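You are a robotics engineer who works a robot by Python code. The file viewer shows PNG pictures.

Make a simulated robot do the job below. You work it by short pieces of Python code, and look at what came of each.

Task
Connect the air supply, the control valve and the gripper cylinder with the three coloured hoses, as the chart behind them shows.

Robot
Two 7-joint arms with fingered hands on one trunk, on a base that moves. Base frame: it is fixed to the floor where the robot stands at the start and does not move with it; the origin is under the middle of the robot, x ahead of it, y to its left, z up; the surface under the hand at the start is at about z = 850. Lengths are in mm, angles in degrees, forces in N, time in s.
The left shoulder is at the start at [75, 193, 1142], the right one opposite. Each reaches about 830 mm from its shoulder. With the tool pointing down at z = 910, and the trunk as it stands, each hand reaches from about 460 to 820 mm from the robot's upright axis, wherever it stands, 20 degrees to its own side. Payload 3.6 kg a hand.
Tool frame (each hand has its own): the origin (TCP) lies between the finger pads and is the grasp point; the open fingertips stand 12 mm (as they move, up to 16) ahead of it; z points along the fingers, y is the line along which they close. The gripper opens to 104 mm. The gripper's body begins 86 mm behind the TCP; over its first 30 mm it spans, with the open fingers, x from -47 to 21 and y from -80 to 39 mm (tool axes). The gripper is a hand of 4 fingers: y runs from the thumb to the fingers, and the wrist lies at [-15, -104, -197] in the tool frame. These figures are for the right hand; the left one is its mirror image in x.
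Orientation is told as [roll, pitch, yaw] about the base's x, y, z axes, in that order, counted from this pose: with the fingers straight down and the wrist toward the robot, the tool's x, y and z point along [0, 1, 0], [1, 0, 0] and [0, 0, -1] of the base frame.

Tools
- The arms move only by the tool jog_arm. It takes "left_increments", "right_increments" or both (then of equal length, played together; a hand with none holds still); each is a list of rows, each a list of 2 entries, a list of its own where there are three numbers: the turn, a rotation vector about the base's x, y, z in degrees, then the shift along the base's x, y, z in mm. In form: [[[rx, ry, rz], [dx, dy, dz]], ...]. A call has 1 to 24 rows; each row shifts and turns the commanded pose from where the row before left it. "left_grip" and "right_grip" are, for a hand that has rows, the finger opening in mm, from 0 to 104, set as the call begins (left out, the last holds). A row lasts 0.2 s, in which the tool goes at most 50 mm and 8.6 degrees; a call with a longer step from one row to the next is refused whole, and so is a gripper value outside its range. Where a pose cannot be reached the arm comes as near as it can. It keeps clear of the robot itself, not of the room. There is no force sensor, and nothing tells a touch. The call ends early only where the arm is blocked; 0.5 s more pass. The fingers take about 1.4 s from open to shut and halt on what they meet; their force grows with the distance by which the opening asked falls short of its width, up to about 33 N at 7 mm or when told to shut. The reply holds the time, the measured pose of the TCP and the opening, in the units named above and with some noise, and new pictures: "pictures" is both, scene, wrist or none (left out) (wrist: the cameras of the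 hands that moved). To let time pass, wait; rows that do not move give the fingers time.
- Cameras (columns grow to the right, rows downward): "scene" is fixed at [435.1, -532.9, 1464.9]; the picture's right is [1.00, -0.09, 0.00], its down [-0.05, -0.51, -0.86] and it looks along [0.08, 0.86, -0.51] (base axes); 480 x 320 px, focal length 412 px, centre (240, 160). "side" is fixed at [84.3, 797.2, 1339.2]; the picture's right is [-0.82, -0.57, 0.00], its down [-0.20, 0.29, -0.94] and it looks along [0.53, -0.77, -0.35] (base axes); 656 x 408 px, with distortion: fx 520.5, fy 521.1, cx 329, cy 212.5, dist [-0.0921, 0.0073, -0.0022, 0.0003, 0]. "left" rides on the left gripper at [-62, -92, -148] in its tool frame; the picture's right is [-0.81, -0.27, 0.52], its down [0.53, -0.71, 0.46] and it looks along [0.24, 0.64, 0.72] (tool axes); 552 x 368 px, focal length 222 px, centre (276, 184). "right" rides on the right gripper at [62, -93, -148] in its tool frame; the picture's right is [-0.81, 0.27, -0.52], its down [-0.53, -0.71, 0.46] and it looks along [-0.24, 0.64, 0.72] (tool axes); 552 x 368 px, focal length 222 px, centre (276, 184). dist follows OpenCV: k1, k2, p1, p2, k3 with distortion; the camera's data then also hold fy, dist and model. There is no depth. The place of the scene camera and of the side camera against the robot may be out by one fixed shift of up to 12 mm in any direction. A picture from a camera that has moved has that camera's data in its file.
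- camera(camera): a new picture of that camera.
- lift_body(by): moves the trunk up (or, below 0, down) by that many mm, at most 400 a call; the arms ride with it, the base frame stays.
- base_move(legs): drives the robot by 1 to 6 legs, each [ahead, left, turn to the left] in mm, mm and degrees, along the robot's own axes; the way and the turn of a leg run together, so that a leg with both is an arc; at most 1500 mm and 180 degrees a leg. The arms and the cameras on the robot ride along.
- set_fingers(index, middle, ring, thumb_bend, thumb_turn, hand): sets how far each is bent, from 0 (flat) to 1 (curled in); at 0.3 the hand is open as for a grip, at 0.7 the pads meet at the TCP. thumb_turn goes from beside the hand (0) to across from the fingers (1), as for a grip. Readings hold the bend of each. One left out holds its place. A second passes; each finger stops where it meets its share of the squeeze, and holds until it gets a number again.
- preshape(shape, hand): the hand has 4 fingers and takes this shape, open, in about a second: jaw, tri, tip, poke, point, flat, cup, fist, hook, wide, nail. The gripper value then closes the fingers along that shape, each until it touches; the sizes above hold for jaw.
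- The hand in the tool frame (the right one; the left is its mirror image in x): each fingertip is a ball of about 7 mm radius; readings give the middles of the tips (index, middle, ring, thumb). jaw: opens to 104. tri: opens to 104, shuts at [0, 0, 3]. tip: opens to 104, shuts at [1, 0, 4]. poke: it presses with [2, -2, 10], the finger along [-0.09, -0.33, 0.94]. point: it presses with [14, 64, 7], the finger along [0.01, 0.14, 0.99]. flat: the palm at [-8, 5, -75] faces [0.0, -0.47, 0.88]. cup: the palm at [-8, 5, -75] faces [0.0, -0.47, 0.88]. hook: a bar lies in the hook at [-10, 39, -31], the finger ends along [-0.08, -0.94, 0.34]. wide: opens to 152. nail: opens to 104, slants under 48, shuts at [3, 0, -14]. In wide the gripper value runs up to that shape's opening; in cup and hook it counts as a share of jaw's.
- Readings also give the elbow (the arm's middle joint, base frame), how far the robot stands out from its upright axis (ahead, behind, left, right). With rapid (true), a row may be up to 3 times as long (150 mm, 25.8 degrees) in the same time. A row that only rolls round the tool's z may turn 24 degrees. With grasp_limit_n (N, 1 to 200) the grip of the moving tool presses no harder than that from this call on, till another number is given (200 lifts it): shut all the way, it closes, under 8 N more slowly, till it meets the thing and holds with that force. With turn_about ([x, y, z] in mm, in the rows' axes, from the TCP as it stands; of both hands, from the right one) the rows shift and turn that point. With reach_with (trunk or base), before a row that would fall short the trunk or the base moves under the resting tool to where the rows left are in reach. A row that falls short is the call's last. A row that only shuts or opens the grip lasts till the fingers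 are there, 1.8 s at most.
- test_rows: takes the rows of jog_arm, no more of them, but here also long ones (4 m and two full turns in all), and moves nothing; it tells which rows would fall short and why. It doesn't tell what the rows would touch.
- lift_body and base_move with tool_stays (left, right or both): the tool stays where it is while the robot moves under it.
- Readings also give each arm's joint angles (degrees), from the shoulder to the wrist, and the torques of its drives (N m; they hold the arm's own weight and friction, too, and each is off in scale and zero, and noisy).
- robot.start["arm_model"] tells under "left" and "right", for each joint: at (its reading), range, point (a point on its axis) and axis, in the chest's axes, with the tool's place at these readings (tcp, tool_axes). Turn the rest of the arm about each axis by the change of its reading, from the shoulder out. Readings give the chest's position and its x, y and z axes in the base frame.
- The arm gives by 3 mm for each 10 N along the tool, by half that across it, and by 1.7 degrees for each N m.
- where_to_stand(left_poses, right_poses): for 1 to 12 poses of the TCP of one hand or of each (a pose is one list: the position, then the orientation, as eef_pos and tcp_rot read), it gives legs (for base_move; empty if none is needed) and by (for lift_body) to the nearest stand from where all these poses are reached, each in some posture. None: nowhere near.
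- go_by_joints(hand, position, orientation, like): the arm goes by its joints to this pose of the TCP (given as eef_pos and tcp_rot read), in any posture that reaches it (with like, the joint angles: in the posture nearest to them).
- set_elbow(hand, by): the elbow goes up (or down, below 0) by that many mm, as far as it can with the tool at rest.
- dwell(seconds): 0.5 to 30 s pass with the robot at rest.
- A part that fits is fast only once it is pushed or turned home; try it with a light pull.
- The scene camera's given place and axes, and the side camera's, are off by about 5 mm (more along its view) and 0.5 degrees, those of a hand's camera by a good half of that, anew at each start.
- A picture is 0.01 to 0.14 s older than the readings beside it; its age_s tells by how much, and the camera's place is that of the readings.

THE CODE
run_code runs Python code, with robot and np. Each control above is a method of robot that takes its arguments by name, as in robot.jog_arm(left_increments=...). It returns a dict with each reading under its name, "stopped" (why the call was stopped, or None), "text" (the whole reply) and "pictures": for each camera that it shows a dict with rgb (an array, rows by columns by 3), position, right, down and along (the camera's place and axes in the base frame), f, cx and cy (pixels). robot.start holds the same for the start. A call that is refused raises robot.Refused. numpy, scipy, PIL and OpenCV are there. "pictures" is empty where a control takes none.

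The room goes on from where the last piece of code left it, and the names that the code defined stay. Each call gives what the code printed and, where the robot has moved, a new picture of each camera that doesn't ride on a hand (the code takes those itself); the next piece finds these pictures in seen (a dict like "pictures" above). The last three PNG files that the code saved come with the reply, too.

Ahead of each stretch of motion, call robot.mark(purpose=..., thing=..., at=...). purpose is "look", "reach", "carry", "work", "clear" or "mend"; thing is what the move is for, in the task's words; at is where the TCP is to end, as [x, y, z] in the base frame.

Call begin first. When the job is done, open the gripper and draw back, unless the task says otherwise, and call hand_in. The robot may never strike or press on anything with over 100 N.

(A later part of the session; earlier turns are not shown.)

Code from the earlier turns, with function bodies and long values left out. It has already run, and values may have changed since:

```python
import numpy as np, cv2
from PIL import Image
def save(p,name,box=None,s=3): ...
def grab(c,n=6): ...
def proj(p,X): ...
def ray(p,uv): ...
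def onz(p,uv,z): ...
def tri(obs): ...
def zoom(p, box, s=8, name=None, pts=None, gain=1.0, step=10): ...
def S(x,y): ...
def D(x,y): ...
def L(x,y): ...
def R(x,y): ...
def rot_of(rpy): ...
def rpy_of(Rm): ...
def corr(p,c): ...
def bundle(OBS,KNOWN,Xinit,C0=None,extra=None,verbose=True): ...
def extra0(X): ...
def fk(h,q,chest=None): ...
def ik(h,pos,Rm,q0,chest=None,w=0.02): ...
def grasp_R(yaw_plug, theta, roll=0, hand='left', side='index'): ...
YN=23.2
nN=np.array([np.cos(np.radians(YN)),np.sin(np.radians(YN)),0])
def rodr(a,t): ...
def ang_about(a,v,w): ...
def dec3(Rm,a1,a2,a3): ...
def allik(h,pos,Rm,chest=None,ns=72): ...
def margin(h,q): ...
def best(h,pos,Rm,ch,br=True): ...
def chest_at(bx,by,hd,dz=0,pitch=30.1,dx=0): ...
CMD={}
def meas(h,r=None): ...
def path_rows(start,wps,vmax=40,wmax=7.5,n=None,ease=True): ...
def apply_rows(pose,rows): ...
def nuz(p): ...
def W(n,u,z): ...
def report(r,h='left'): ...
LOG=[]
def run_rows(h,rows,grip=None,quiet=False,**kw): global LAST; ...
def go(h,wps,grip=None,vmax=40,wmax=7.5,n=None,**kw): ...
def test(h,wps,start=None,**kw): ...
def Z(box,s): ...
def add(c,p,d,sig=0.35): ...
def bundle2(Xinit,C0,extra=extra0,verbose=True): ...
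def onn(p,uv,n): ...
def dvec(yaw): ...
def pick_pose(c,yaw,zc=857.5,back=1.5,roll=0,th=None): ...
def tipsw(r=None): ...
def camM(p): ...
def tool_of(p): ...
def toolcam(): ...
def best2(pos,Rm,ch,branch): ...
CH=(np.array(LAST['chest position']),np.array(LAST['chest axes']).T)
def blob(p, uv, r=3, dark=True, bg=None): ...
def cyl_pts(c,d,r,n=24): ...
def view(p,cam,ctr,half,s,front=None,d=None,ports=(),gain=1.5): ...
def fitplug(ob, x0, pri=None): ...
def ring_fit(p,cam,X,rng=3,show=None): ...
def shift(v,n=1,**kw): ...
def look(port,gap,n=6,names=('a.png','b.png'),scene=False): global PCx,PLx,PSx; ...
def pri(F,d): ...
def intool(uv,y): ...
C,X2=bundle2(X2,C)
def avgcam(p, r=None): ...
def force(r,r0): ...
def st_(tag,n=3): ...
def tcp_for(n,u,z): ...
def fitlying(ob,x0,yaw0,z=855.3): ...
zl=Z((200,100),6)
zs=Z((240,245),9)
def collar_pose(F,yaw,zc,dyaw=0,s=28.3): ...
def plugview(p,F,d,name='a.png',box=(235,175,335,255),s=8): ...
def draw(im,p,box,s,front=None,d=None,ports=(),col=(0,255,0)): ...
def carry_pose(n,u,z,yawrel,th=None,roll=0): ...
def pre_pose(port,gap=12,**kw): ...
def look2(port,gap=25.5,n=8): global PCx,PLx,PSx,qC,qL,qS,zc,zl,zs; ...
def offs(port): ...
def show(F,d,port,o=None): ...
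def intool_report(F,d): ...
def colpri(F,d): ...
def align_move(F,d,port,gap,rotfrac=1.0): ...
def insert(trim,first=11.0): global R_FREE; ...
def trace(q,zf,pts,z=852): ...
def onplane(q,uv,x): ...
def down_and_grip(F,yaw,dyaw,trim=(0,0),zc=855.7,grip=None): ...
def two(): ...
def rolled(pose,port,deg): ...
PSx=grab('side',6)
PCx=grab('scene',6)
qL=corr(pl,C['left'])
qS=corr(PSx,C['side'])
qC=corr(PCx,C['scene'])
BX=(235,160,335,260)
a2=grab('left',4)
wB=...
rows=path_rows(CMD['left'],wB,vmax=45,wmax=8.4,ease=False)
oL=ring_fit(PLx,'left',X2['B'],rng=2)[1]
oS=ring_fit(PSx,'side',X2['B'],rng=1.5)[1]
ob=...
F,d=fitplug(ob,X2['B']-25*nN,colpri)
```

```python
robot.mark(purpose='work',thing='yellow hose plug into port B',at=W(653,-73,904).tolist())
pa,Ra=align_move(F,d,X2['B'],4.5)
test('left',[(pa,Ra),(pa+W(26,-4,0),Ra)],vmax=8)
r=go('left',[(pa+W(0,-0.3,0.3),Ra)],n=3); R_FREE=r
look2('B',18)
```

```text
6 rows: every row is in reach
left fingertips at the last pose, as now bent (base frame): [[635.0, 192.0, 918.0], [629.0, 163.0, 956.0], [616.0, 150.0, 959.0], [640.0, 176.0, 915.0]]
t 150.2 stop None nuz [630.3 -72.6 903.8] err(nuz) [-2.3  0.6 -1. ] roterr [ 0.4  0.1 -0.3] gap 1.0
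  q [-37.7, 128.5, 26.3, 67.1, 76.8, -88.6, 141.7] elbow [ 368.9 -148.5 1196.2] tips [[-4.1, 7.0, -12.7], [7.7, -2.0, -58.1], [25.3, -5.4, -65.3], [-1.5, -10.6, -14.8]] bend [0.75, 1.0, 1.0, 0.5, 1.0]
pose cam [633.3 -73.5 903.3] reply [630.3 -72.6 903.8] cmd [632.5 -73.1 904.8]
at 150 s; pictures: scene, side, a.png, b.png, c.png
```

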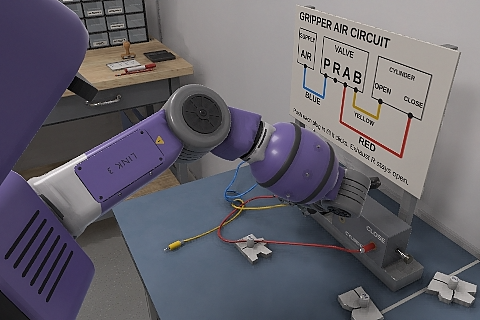

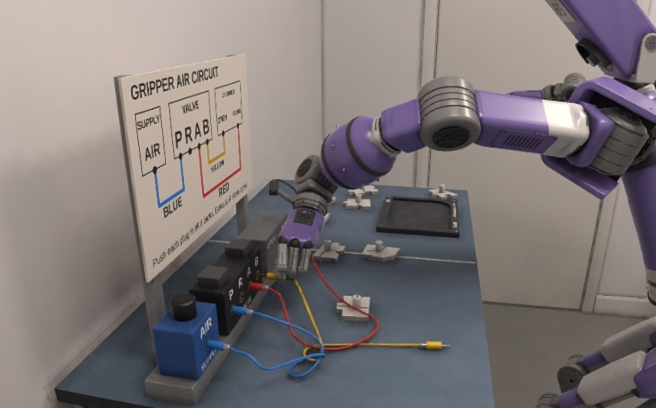

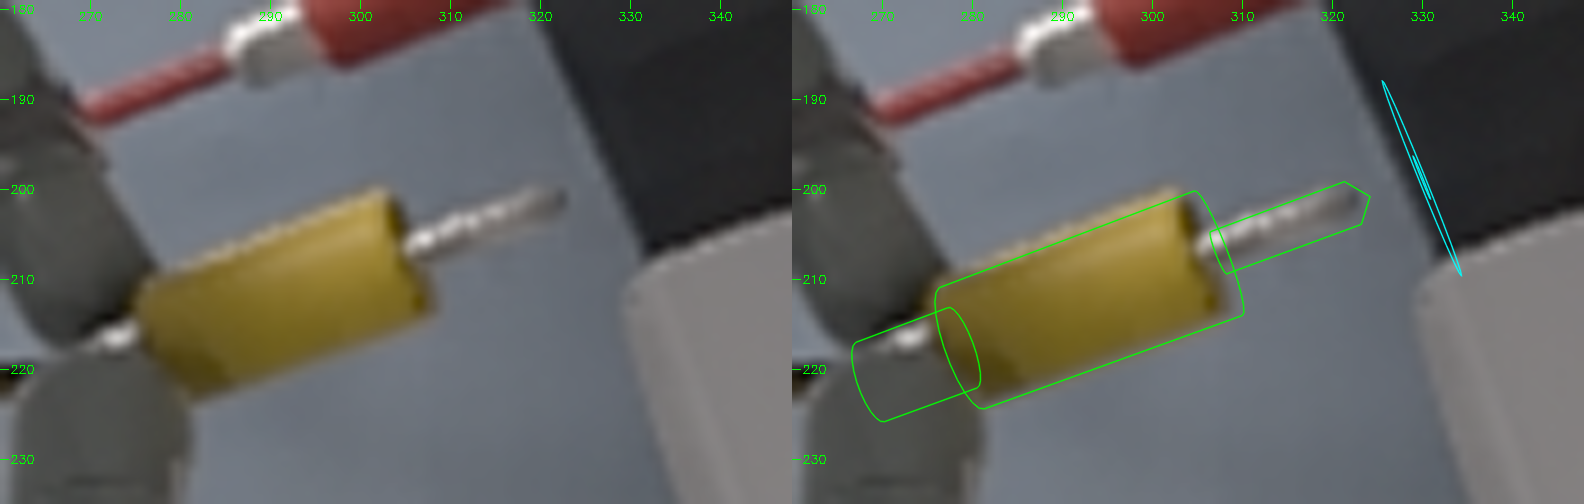

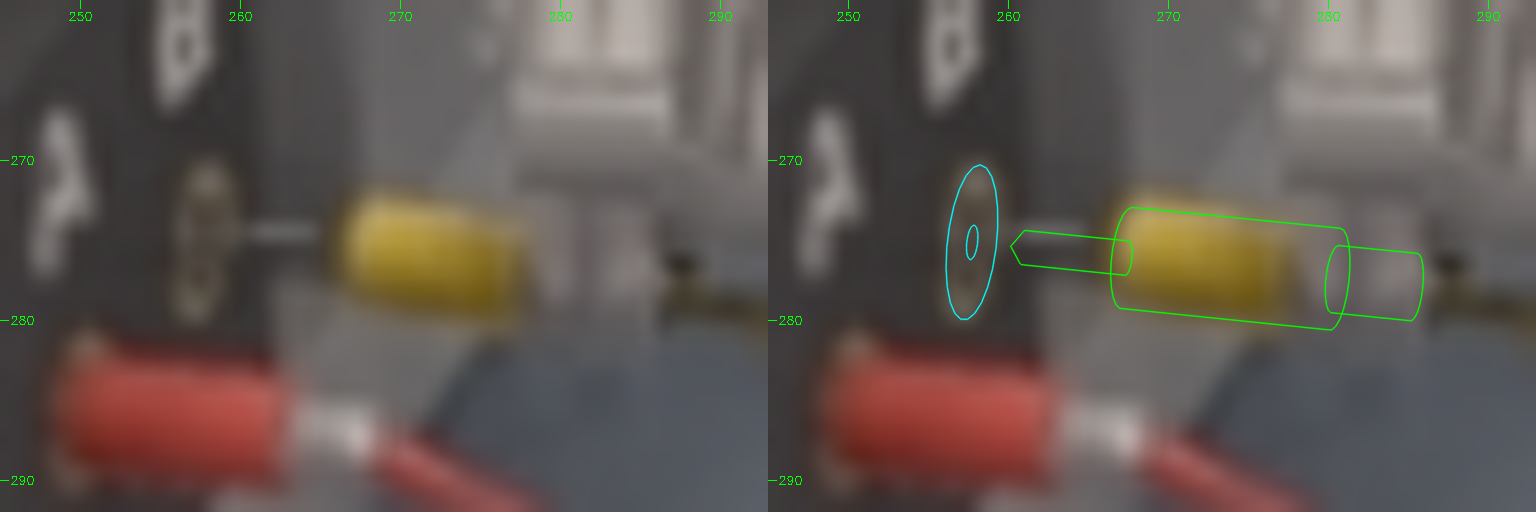

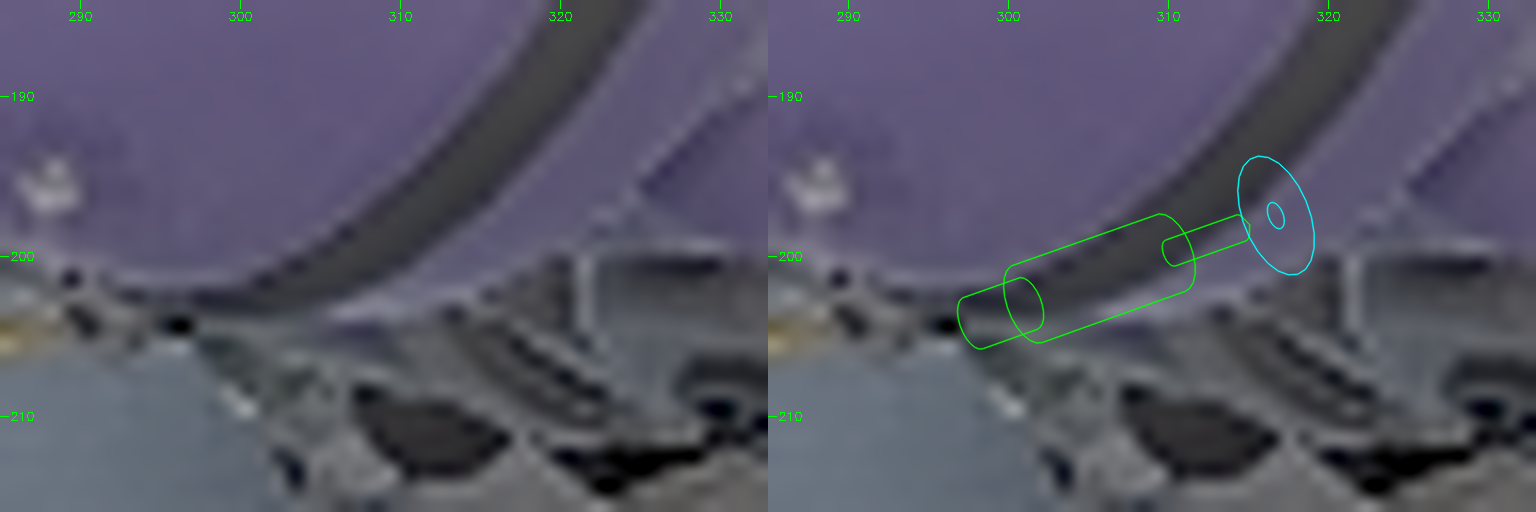

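```python
f,ims=insert((0.4,-0.5))
look2('B',7.5)
```

```text
in F [ 4.5  1.  -0.8] reply [641.5 -72.7 903.9] cam [641.7 -73.7 904.4] cmd [643.5 -72.7 904.3] [-4.1, 7.0, -12.7] [-0.4, -9.5, -15.7] 1.0
pose cam [641.7 -73.7 904.4] reply [641.5 -72.7 903.9] cmd [643.5 -72.7 904.3]
at 151 s; pictures: scene, side, a.png, b.png, c.png
```

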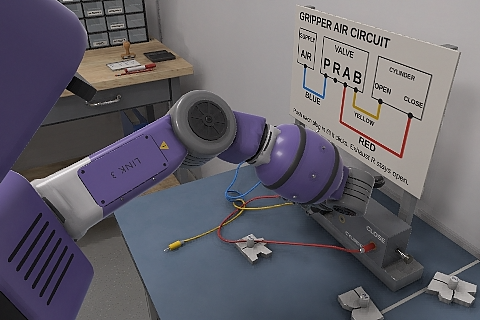

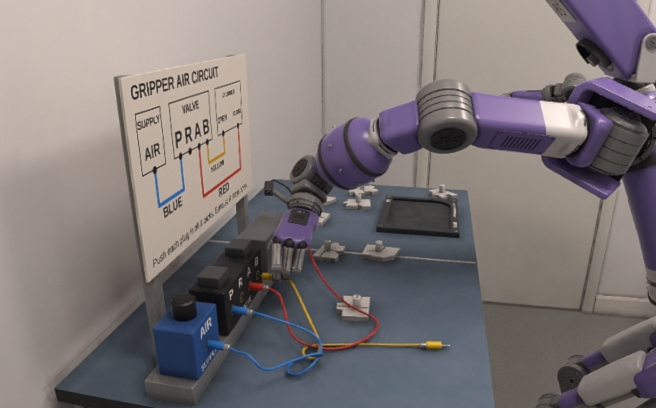

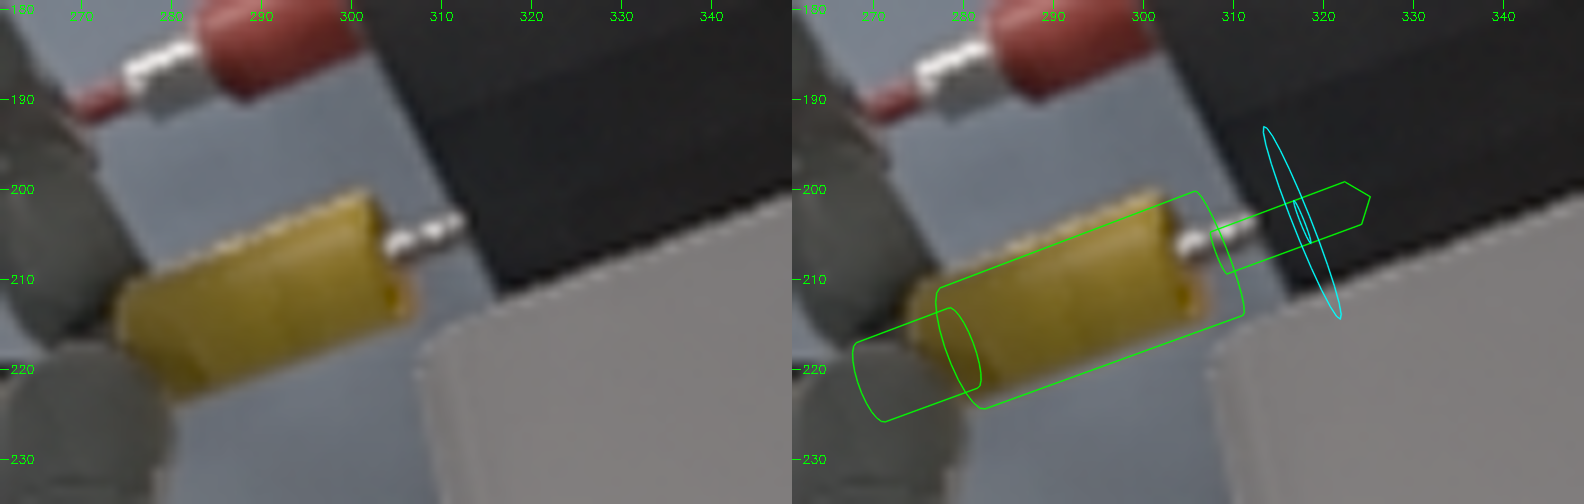

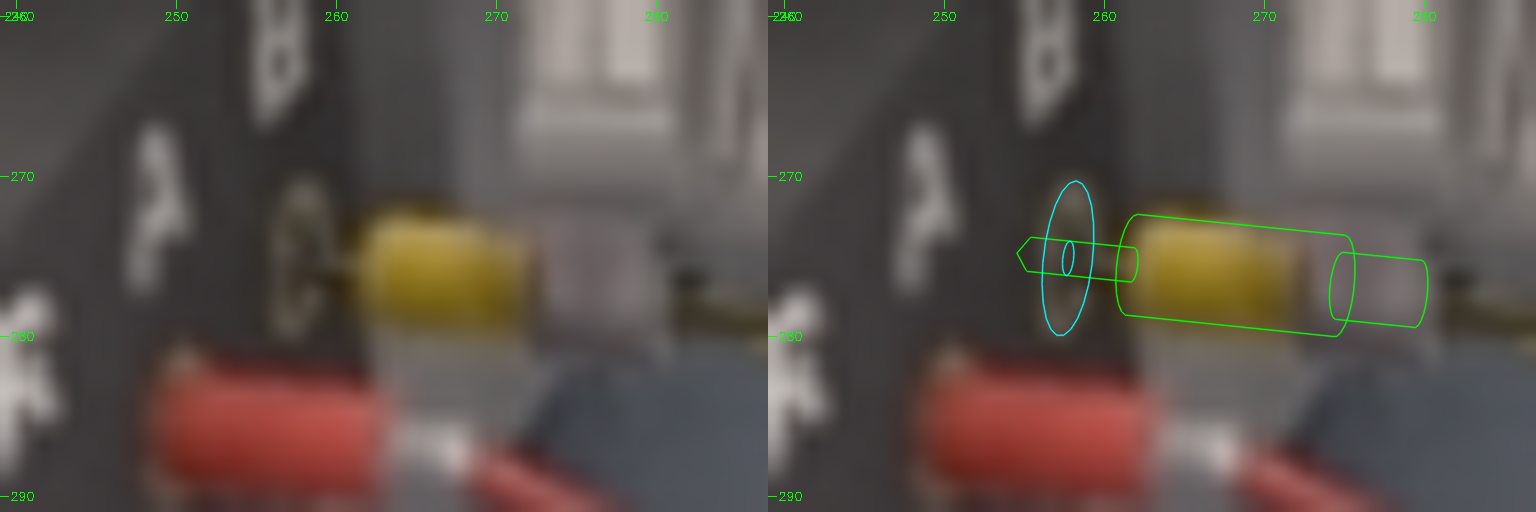

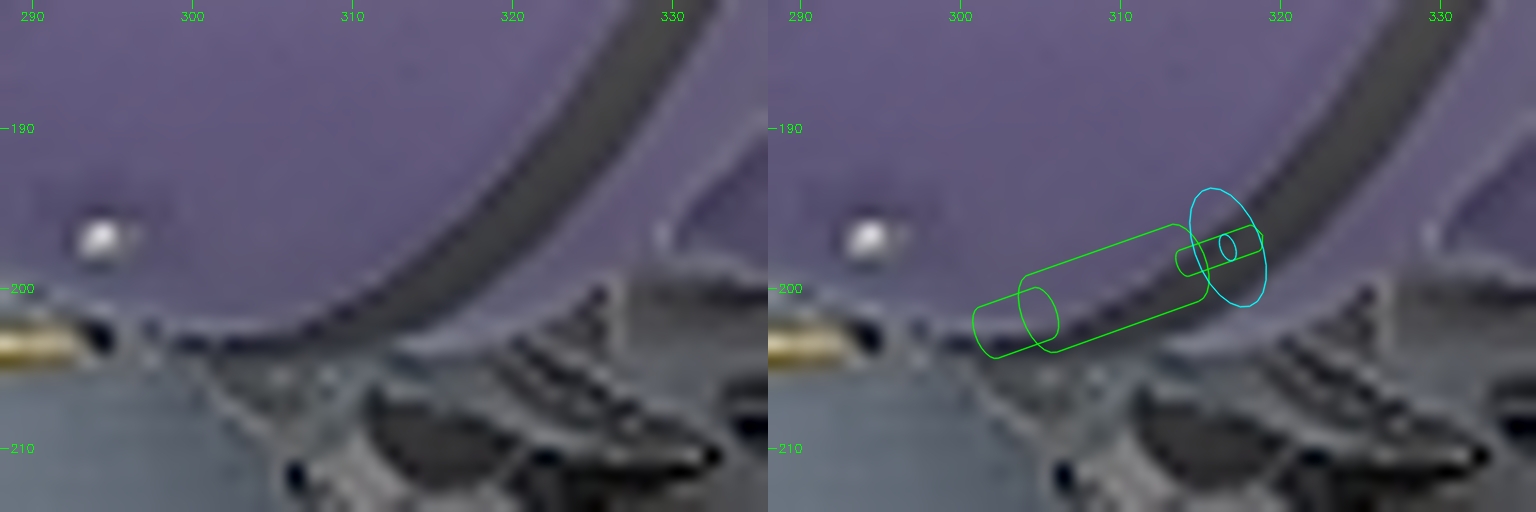

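```python
r=shift([[4,-0.9,0],[4,-1.2,0],[3,-0.9,0],[1.5,-0.5,0]],quiet=True); p=st_('home')
look2('B',0)
```

```text
home F [12.9 -0.2 -2.3] reply [652.3 -73.5 901.9] cam [652.1 -73.8 903.3] cmd [656.  -76.2 904.3] [-6.7, 6.3, -13.8] [-0.3, -8.6, -16.6] 0.3
pose cam [652.1 -73.8 903.3] reply [652.3 -73.5 901.9] cmd [656.  -76.2 904.3]
at 153 s; pictures: scene, side, a.png, b.png, c.png
```

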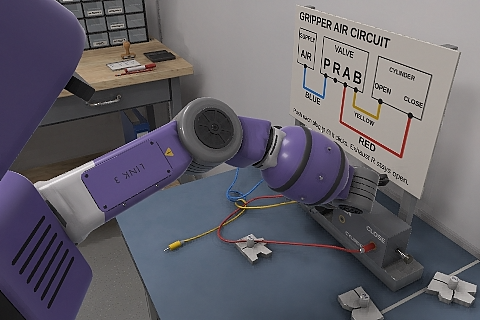

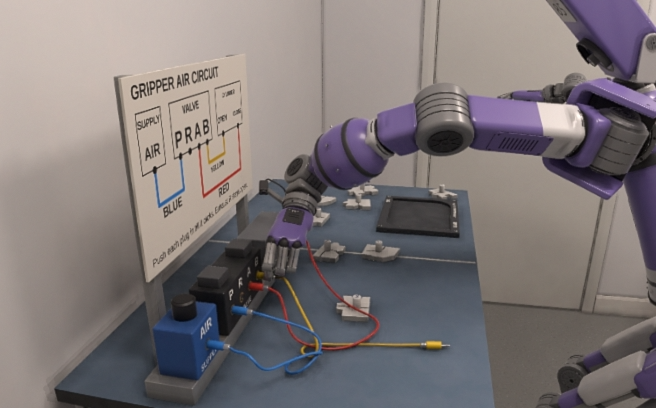

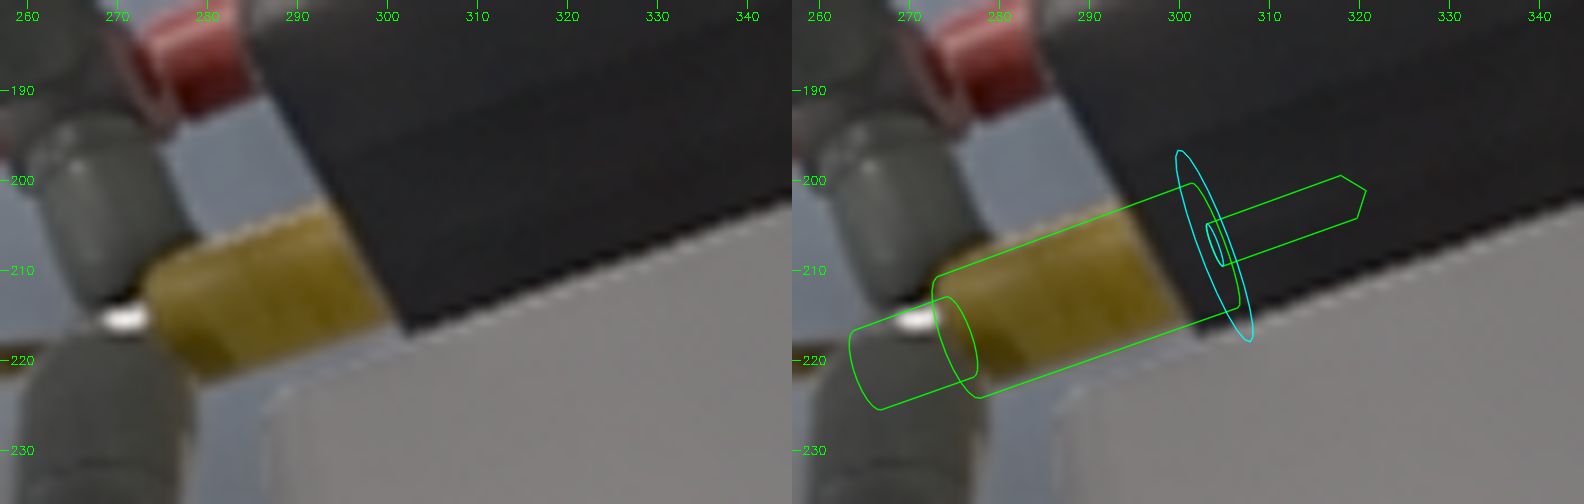

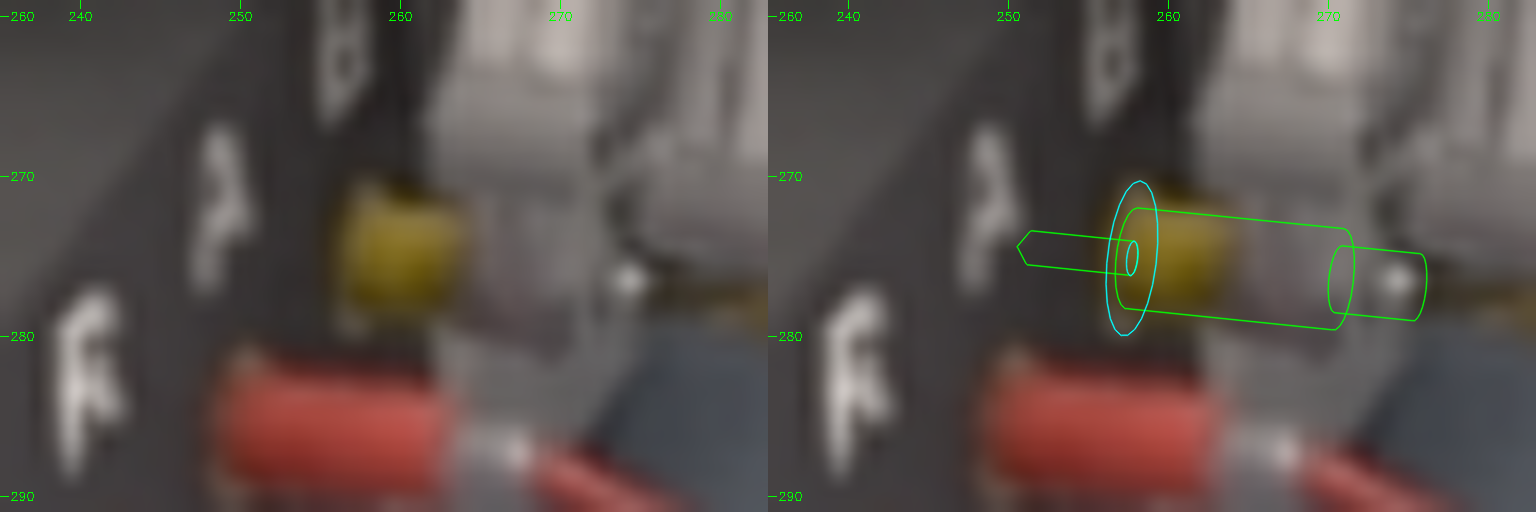

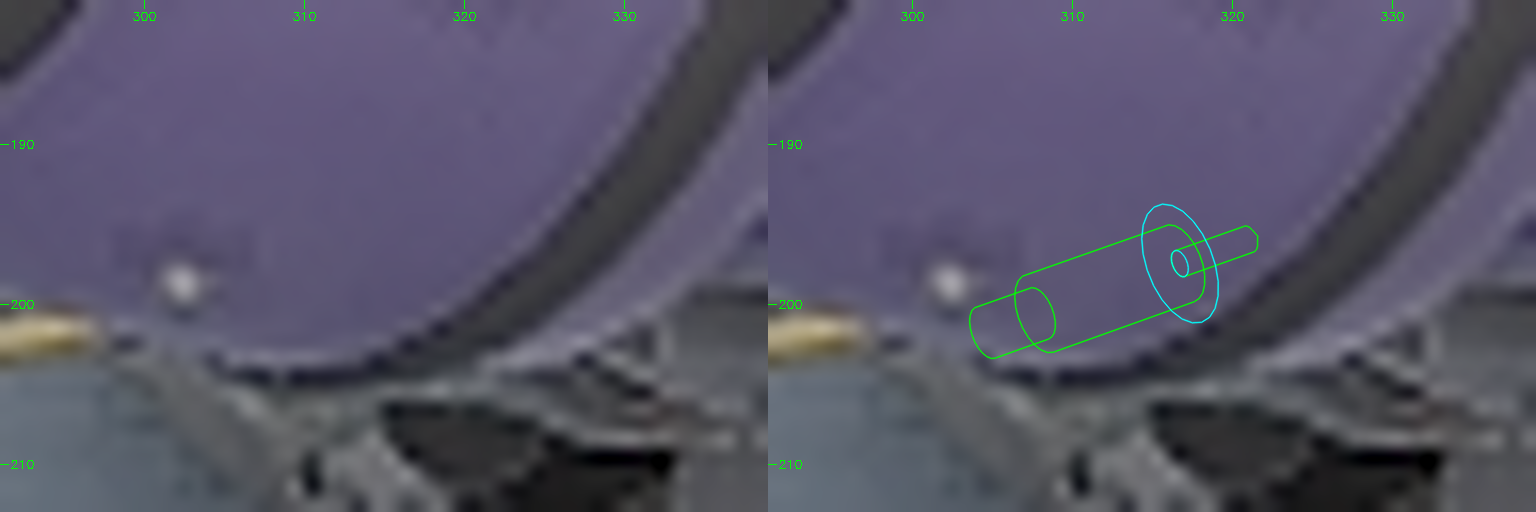

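```python
robot.mark(purpose='work',thing='yellow hose plug in port B: light pull check',at=W(647,-73,904).tolist())
r=shift([[-3.5,1.6,0],[-3.5,1.2,-0.2],[-2.5,0.7,0]],quiet=True); p=st_('pull')
look2('B',0); two()
zoom(PSx,(240,280,470,390),6,'b.png',gain=1.3); zoom(PCx,(150,160,310,275),8,'c.png',gain=1.3)
```

```text
pull F [-6.2  2.5 -1.5] reply [648.5 -74.3 903.8] cam [649.6 -73.6 903.6] cmd [646.5 -72.7 904.1] [-4.1, 5.7, -13.2] [-2.0, -9.6, -14.3] 0.1
pose cam [649.6 -73.6 903.6] reply [648.5 -74.3 903.8] cmd [646.5 -72.7 904.1]
at 154 s; pictures: scene, side, a.png, b.png, c.png
```

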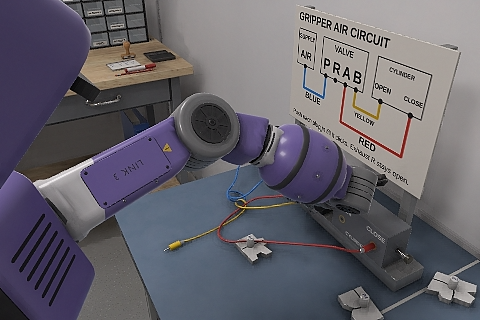

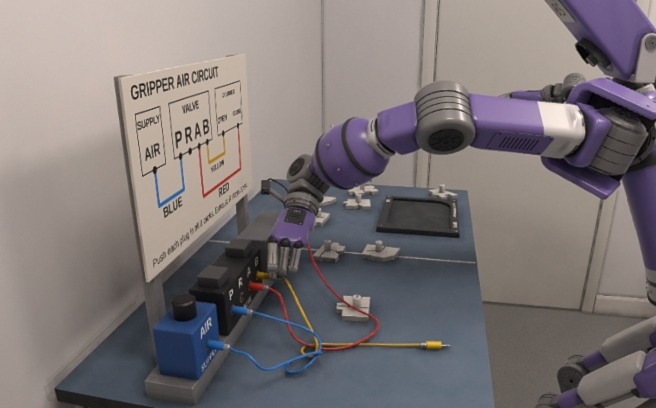

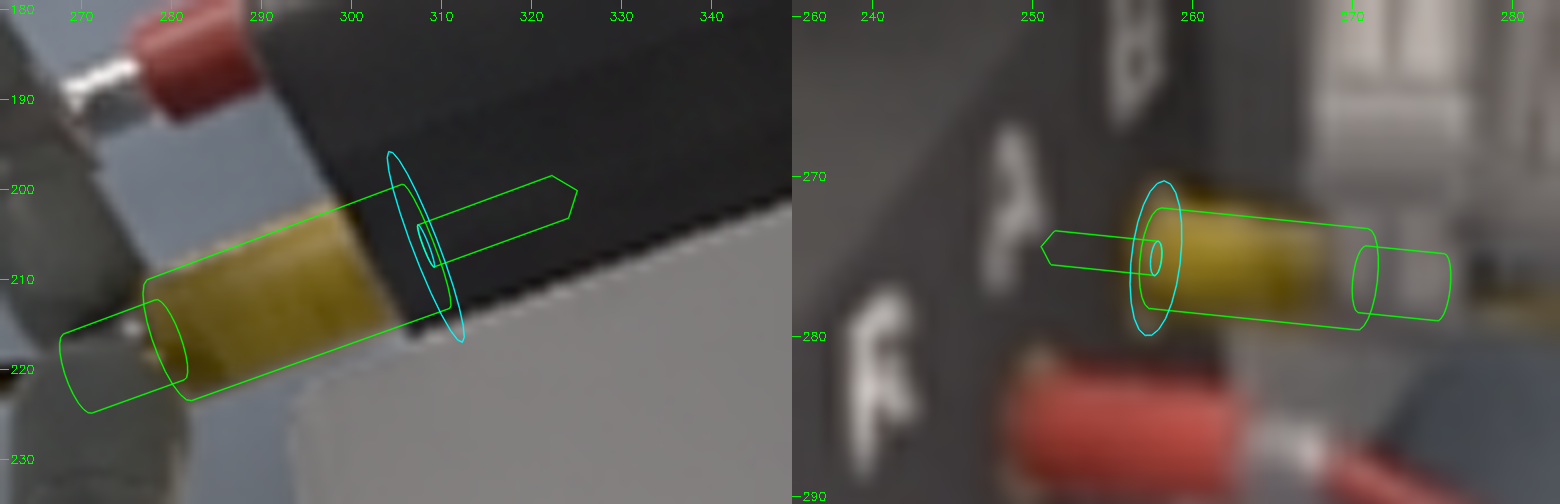

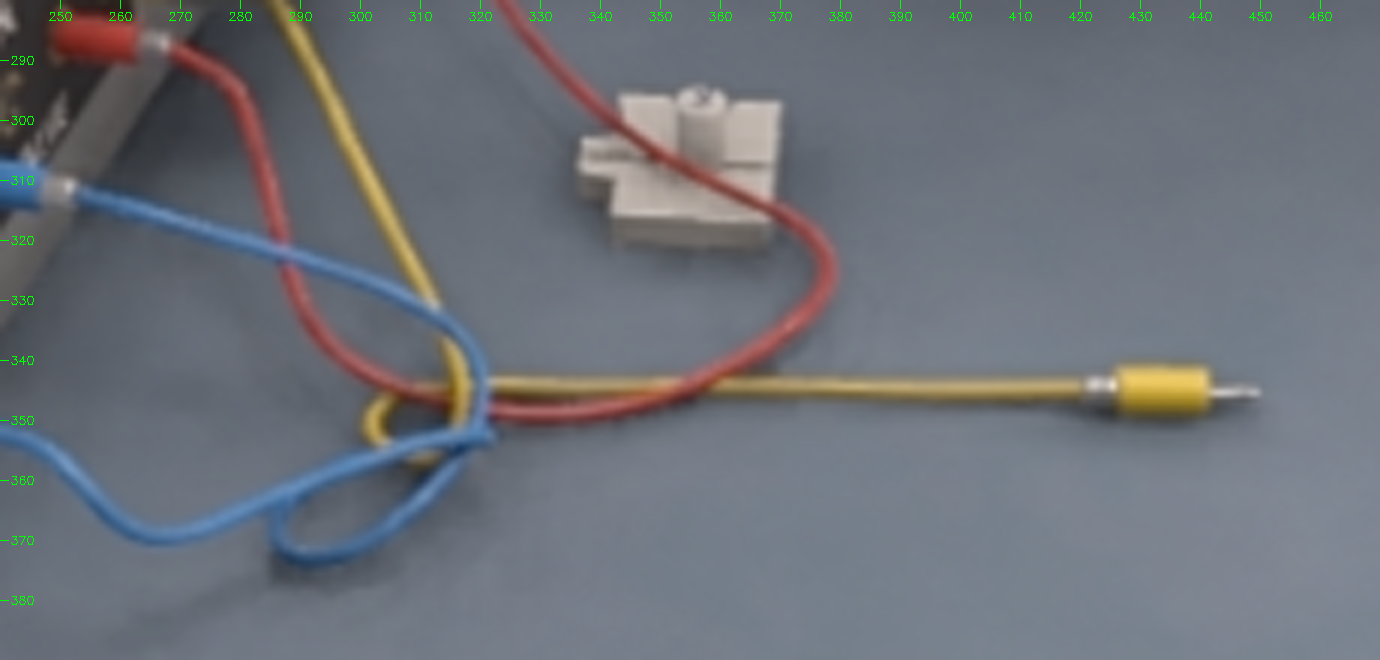

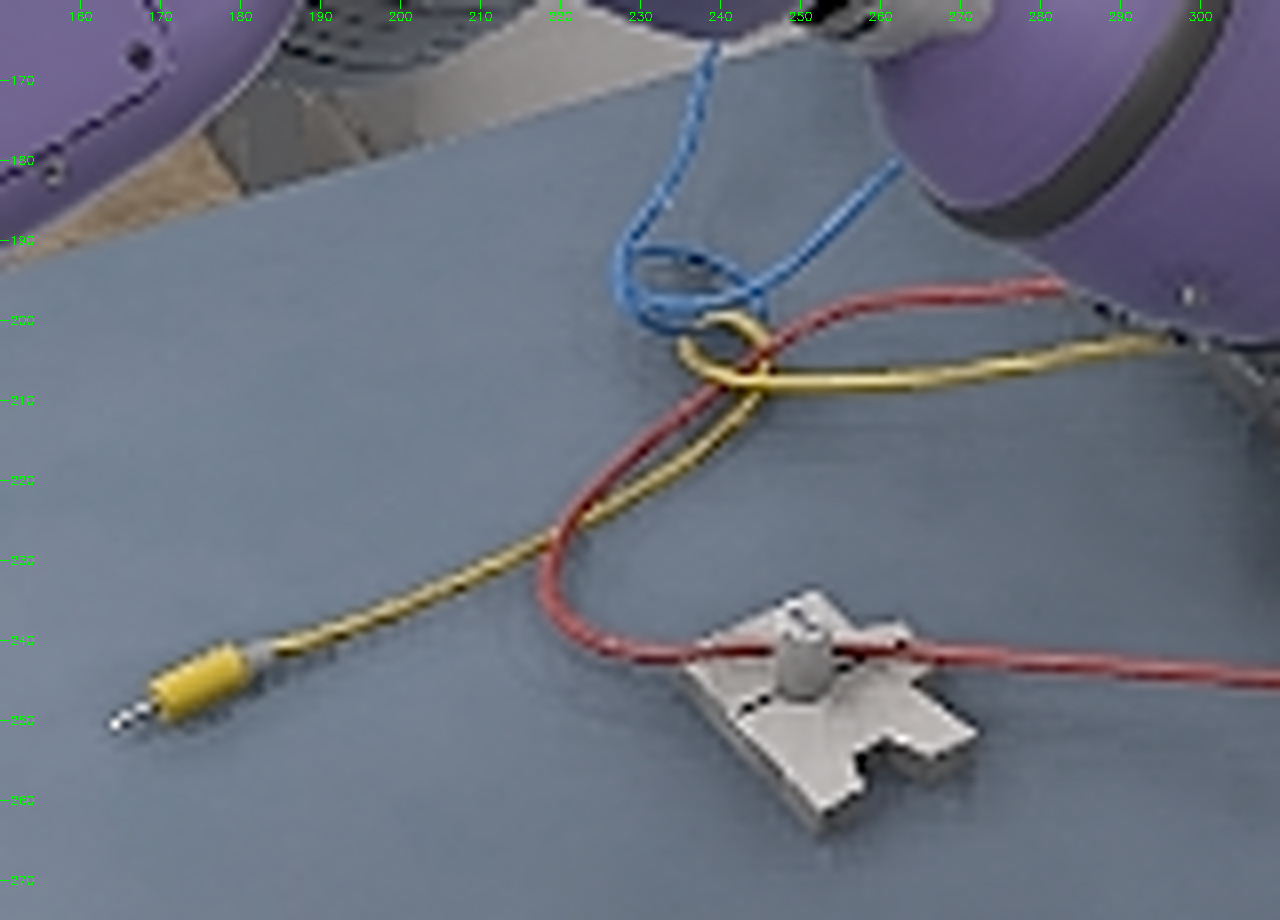

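```python
zs_=Z((240,280),6); zc_=Z((150,160),8)
Fy2,yy2=fitlying([(qS,13,zs_(1260,393),.7),(qS,-28.5,zs_(1099,386),.5),(qS,-12,zs_(1163,389),.5),(qC,13,zc_(111,724),.6),(qC,-28.5,zc_(261,654),.5),(qC,-12,zc_(200,685),.5)],W(350,-10,855),-148)
Fy2=Fy2+W(0.4,2.0,-0.4)
pc,Rc=CMD['left']; up=(pc+W(-4,-1,32),Rc); mid=(W(545,-60,958),grasp_R(YN-52,10,6)); mid2=(W(445,-20,938),grasp_R(YN-122,12))
wps=[mid,mid2,collar_pose(Fy2,yy2,902),collar_pose(Fy2,yy2,871)]
rows=path_rows(CMD['left'],[up]+wps+[collar_pose(Fy2,yy2,855.7)],vmax=45,wmax=8.4,ease=False); print(len(rows))
print(robot.test_rows(left_increments=rows[:24])['text'])
```

```text
front [355.  -12.4 855.7] yaw rel -173.8 collar [383.3  -9.3 855.7] res [-0.4  0.2  0.5  0.2  0.   0.2  0.9 -0.5 -0.9  1.2  0.5 -0.4  0.6]
24
every row is in reach
left fingertips at the last pose, as now bent (base frame): [[357.0, 138.0, 853.0], [371.0, 155.0, 896.0], [386.0, 166.0, 899.0], [351.0, 152.0, 855.0]]
at 154 s; pictures: scene, side
```

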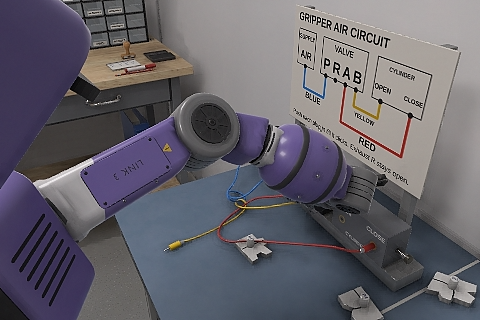

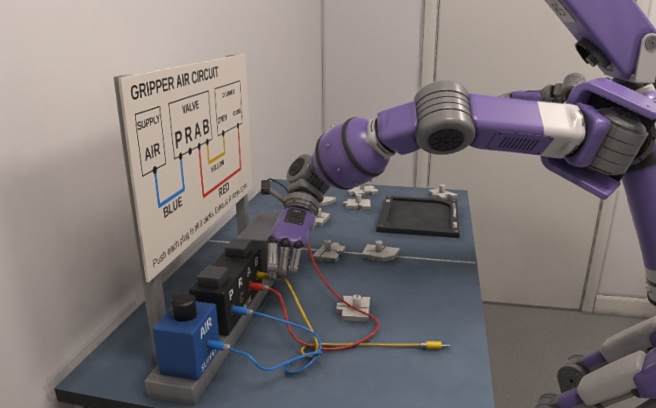

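```python
robot.mark(purpose='clear',thing='yellow hose plug in port B',at=up[0].tolist())
r=shift([[0,0,0]],grip=14,quiet=True); print(r['left_fingertips'])
r=go('left',[up],n=2,quiet=True)
robot.mark(purpose='reach',thing='yellow hose, second plug',at=collar_pose(Fy2,yy2,855.7)[0].tolist())
r=go('left',wps,vmax=45,wmax=8.2,grip=18)
pl=avgcam(grab('left',6)); plugview(pl,Fy2,dvec(yy2),'a.png',box=(235,175,335,255),s=8)
PSx=grab('side',6); PCx=grab('scene',6)
Image.fromarray(np.hstack([zoom(PSx,(205,240,340,390),5,gain=1.5),zoom(PCx,(210,135,390,285),5,gain=1.5)])).save('b.png')
```

```text
[[-3.7, 14.8, -13.2], [9.3, -4.2, -46.7], [25.7, -6.9, -55.8], [-2.2, -15.4, -14.8]]
t 161.5 stop None nuz [381.7  -9.9 854.6] err(nuz) [-1.8 -1.5 -1.5] roterr [-0.2  0.2 -0.1] gap 17.5
  q [-22.5, 62.5, 58.4, 75.7, 110.9, -99.6, -84.6] elbow [ 143.4   35.6 1060.7] tips [[-2.6, 17.7, -12.7], [9.3, -4.2, -46.7], [25.7, -6.9, -55.8], [-3.1, -16.7, -14.1]] bend [0.72, 0.93, 0.95, 0.5, 1.0]
pose cam [383.   -7.4 855. ] reply [381.7  -9.9 854.6] cmd [383.5  -8.3 856.1]
at 162 s; pictures: scene, side, a.png, b.png
```

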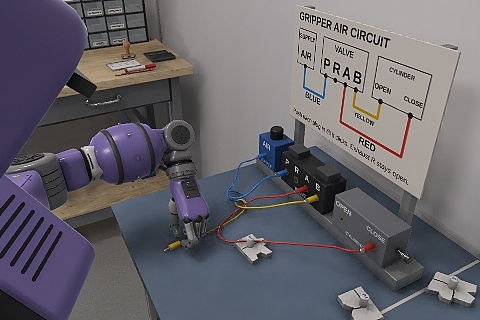

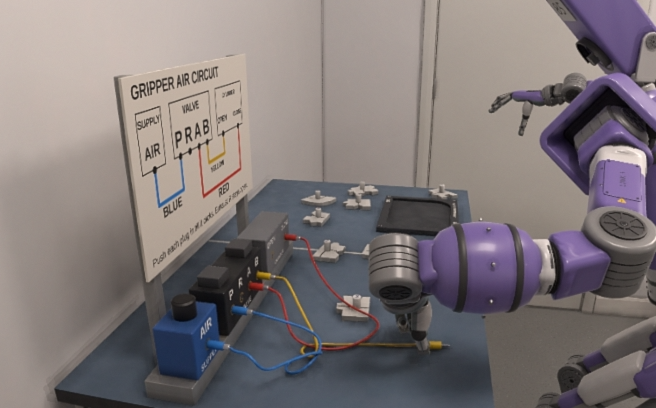

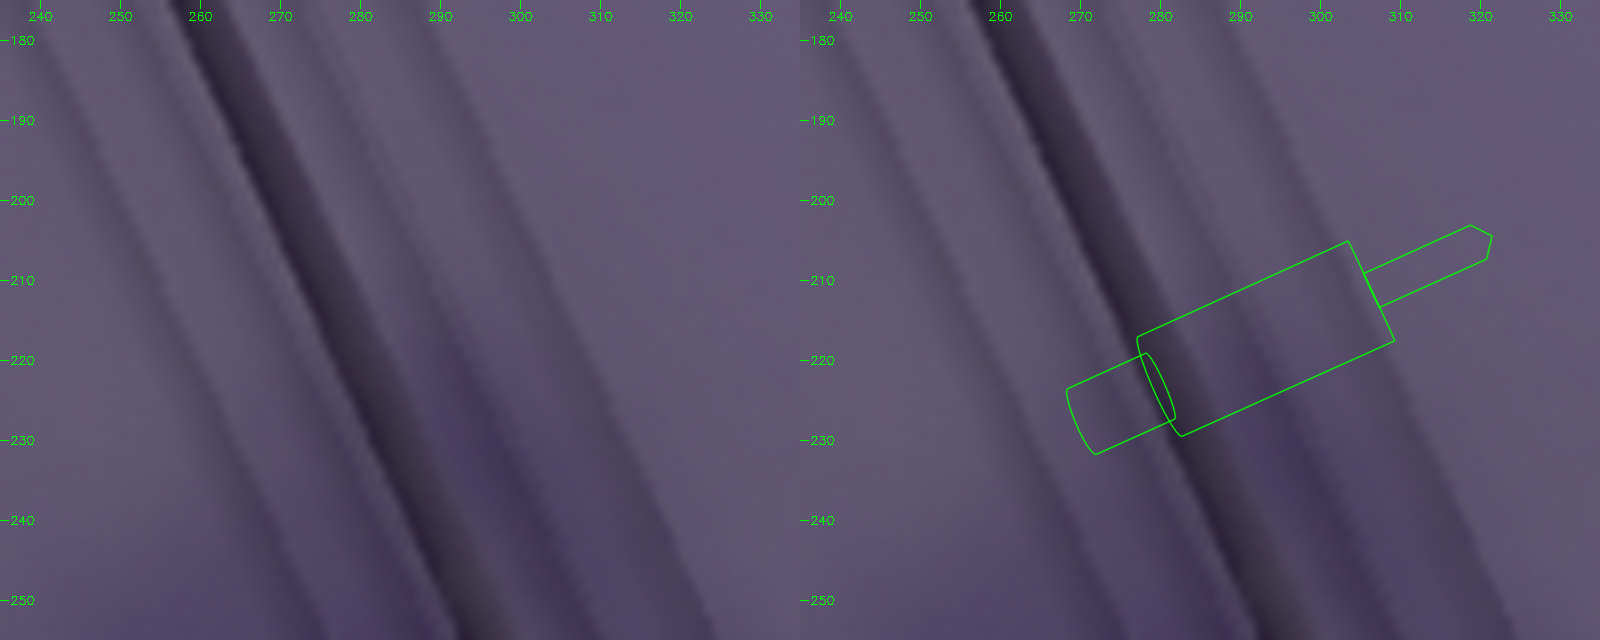

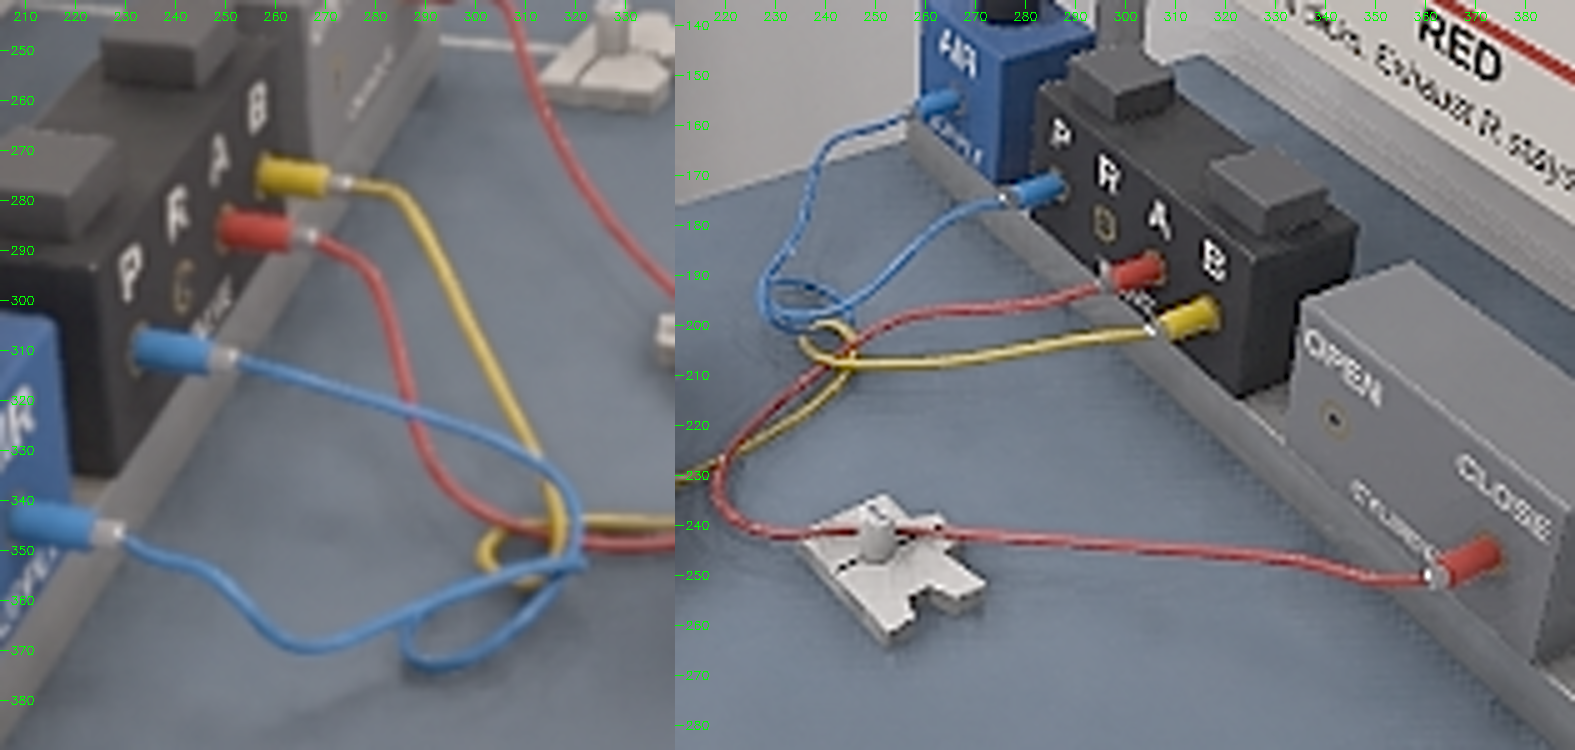

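```python
Image.fromarray(pl['rgb']).save('a.png')
print([ (l['time'],l['left_joint torques']) for l in LOG[-1:]])
for l in LOG[::-1]:
    if abs(l['time']-117.5)<0.3 or abs(l['time']-138.9)<0.3 or abs(l['time']-97.5)<0.3: print(l['time'],l['left_joint angles'],l['left_joint torques'])
qS=corr(PSx,C['side']); qC=corr(PCx,C['scene'])
i1=zoom(PSx,(395,315,460,365),12,gain=1.4,pts=proj(qS,tipsw()[[0,3]])); i1=draw(i1,qS,np.array((395,315,460,365)),12,Fy2,dvec(yy2))
i2=zoom(PCx,(150,210,215,260),12,gain=1.4,pts=proj(qC,tipsw()[[0,3]])); i2=draw(i2,qC,np.array((150,210,215,260)),12,Fy2,dvec(yy2))
Image.fromarray(np.hstack([i1,i2])).save('b.png')
Image.fromarray(np.hstack([zoom(PSx,(355,205,555,355),4,gain=1.4),zoom(PCx,(70,105,220,255),4,gain=1.4)])).save('c.png')
Q,E=allik('left',CMD['left'][0],CMD['left'][1],CH,ns=36)
for q,e in zip(Q,E):
    if q[5]<0: print(q.round(),nuz(e).round())
```

```text
[(161.5, [0.84, 10.13, 7.12, 0.93, 0.58, -0.08, -0.19])]
138.9 [19.4, 111.4, -68.2, 67.9, 11.5, 76.8, 48.1] [3.27, 18.55, 1.03, -3.96, 0.39, 0.64, -0.12]
117.5 [-2.8, 40.0, 59.1, 108.3, 84.1, -87.6, -29.5] [1.09, 10.83, 5.98, 3.04, 0.44, 0.56, -0.14]
97.5 [-13.5, 37.7, 65.8, 110.6, 89.5, -84.1, -30.9] [-0.73, 9.3, 6.19, 2.63, 0.49, 0.58, -0.12]
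[ 167.  120. -122.   76.  104. -105.  -82.] [ 148.   29. 1034.]
[ 156.  117. -121.   76.  111.  -99.  -84.] [ 145.   38. 1060.]
[ 144.  114. -118.   76.  119.  -93.  -87.] [ 147.   44. 1088.]
[ 131.  112. -113.   76.  127.  -88.  -90.] [ 152.   47. 1115.]
[ 115.  110. -106.   76.  135.  -83.  -95.] [ 160.   46. 1142.]
[ 97. 108. -98.  76. 143. -79. -99.] [ 172.   42. 1168.]
[  78.  108.  -88.   76.  152.  -75. -105.] [ 186.   34. 1191.]
[  59.  109.  -78.   76.  161.  -73. -111.] [ 203.   24. 1211.]
[   3.  119.  -59.   76. -160.  -73. -138.] [ 282.  -42. 1251.]
[  -7.  122.  -58.   76. -150.  -76. -144.] [ 302.  -62. 1249.]
[ -16.  125.  -58.   76. -141.  -80. -149.] [ 321.  -82. 1243.]
[ -24.  128.  -60.   76. -133.  -84. -154.] [ 338. -102. 1232.]
[ -33.  131.  -61.   76. -125.  -89. -158.] [ 353. -120. 1216.]
[ -40.  134.  -64.   76. -118.  -94. -161.] [ 365. -137. 1197.]
[ -48.  136.  -66.   76. -110. -100. -164.] [ 374. -152. 1175.]
[ -55.  138.  -69.   76. -103. -106. -166.] [ 380. -164. 1150.]
[ -63.  140.  -72.   76.  -96. -113. -167.] [ 382. -174. 1124.]
[  -4.   57.   58.   76.   97. -111.  -81.] [ 153.   17. 1009.]
[ -13.   60.   58.   76.  104. -105.  -82.] [ 148.   29. 1034.]
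[-24.  63.  59.  76. 111. -99. -84.] [ 145.   38. 1060.]
[-36.  66.  62.  76. 119. -93. -87.] [ 147.   44. 1088.]
[-49.  68.  67.  76. 127. -88. -90.] [ 152.   47. 1115.]
[-65.  70.  74.  76. 135. -83. -95.] [ 160.   46. 1142.]
[ 164.   55.  122.   76. -141.  -80. -149.] [ 321.  -82. 1243.]
[ 156.   52.  120.   76. -133.  -84. -154.] [ 338. -102. 1232.]
[ 147.   49.  119.   76. -125.  -89. -158.] [ 353. -120. 1216.]
[ 140.   46.  116.   76. -118.  -94. -161.] [ 365. -137. 1197.]
[ 132.   44.  114.   76. -110. -100. -164.] [ 374. -152. 1175.]
[ 125.   42.  111.   76. -103. -106. -166.] [ 380. -164. 1150.]
[ 117.   40.  108.   76.  -96. -113. -167.] [ 382. -174. 1124.]
at 162 s; pictures: a.png, b.png, c.png
```

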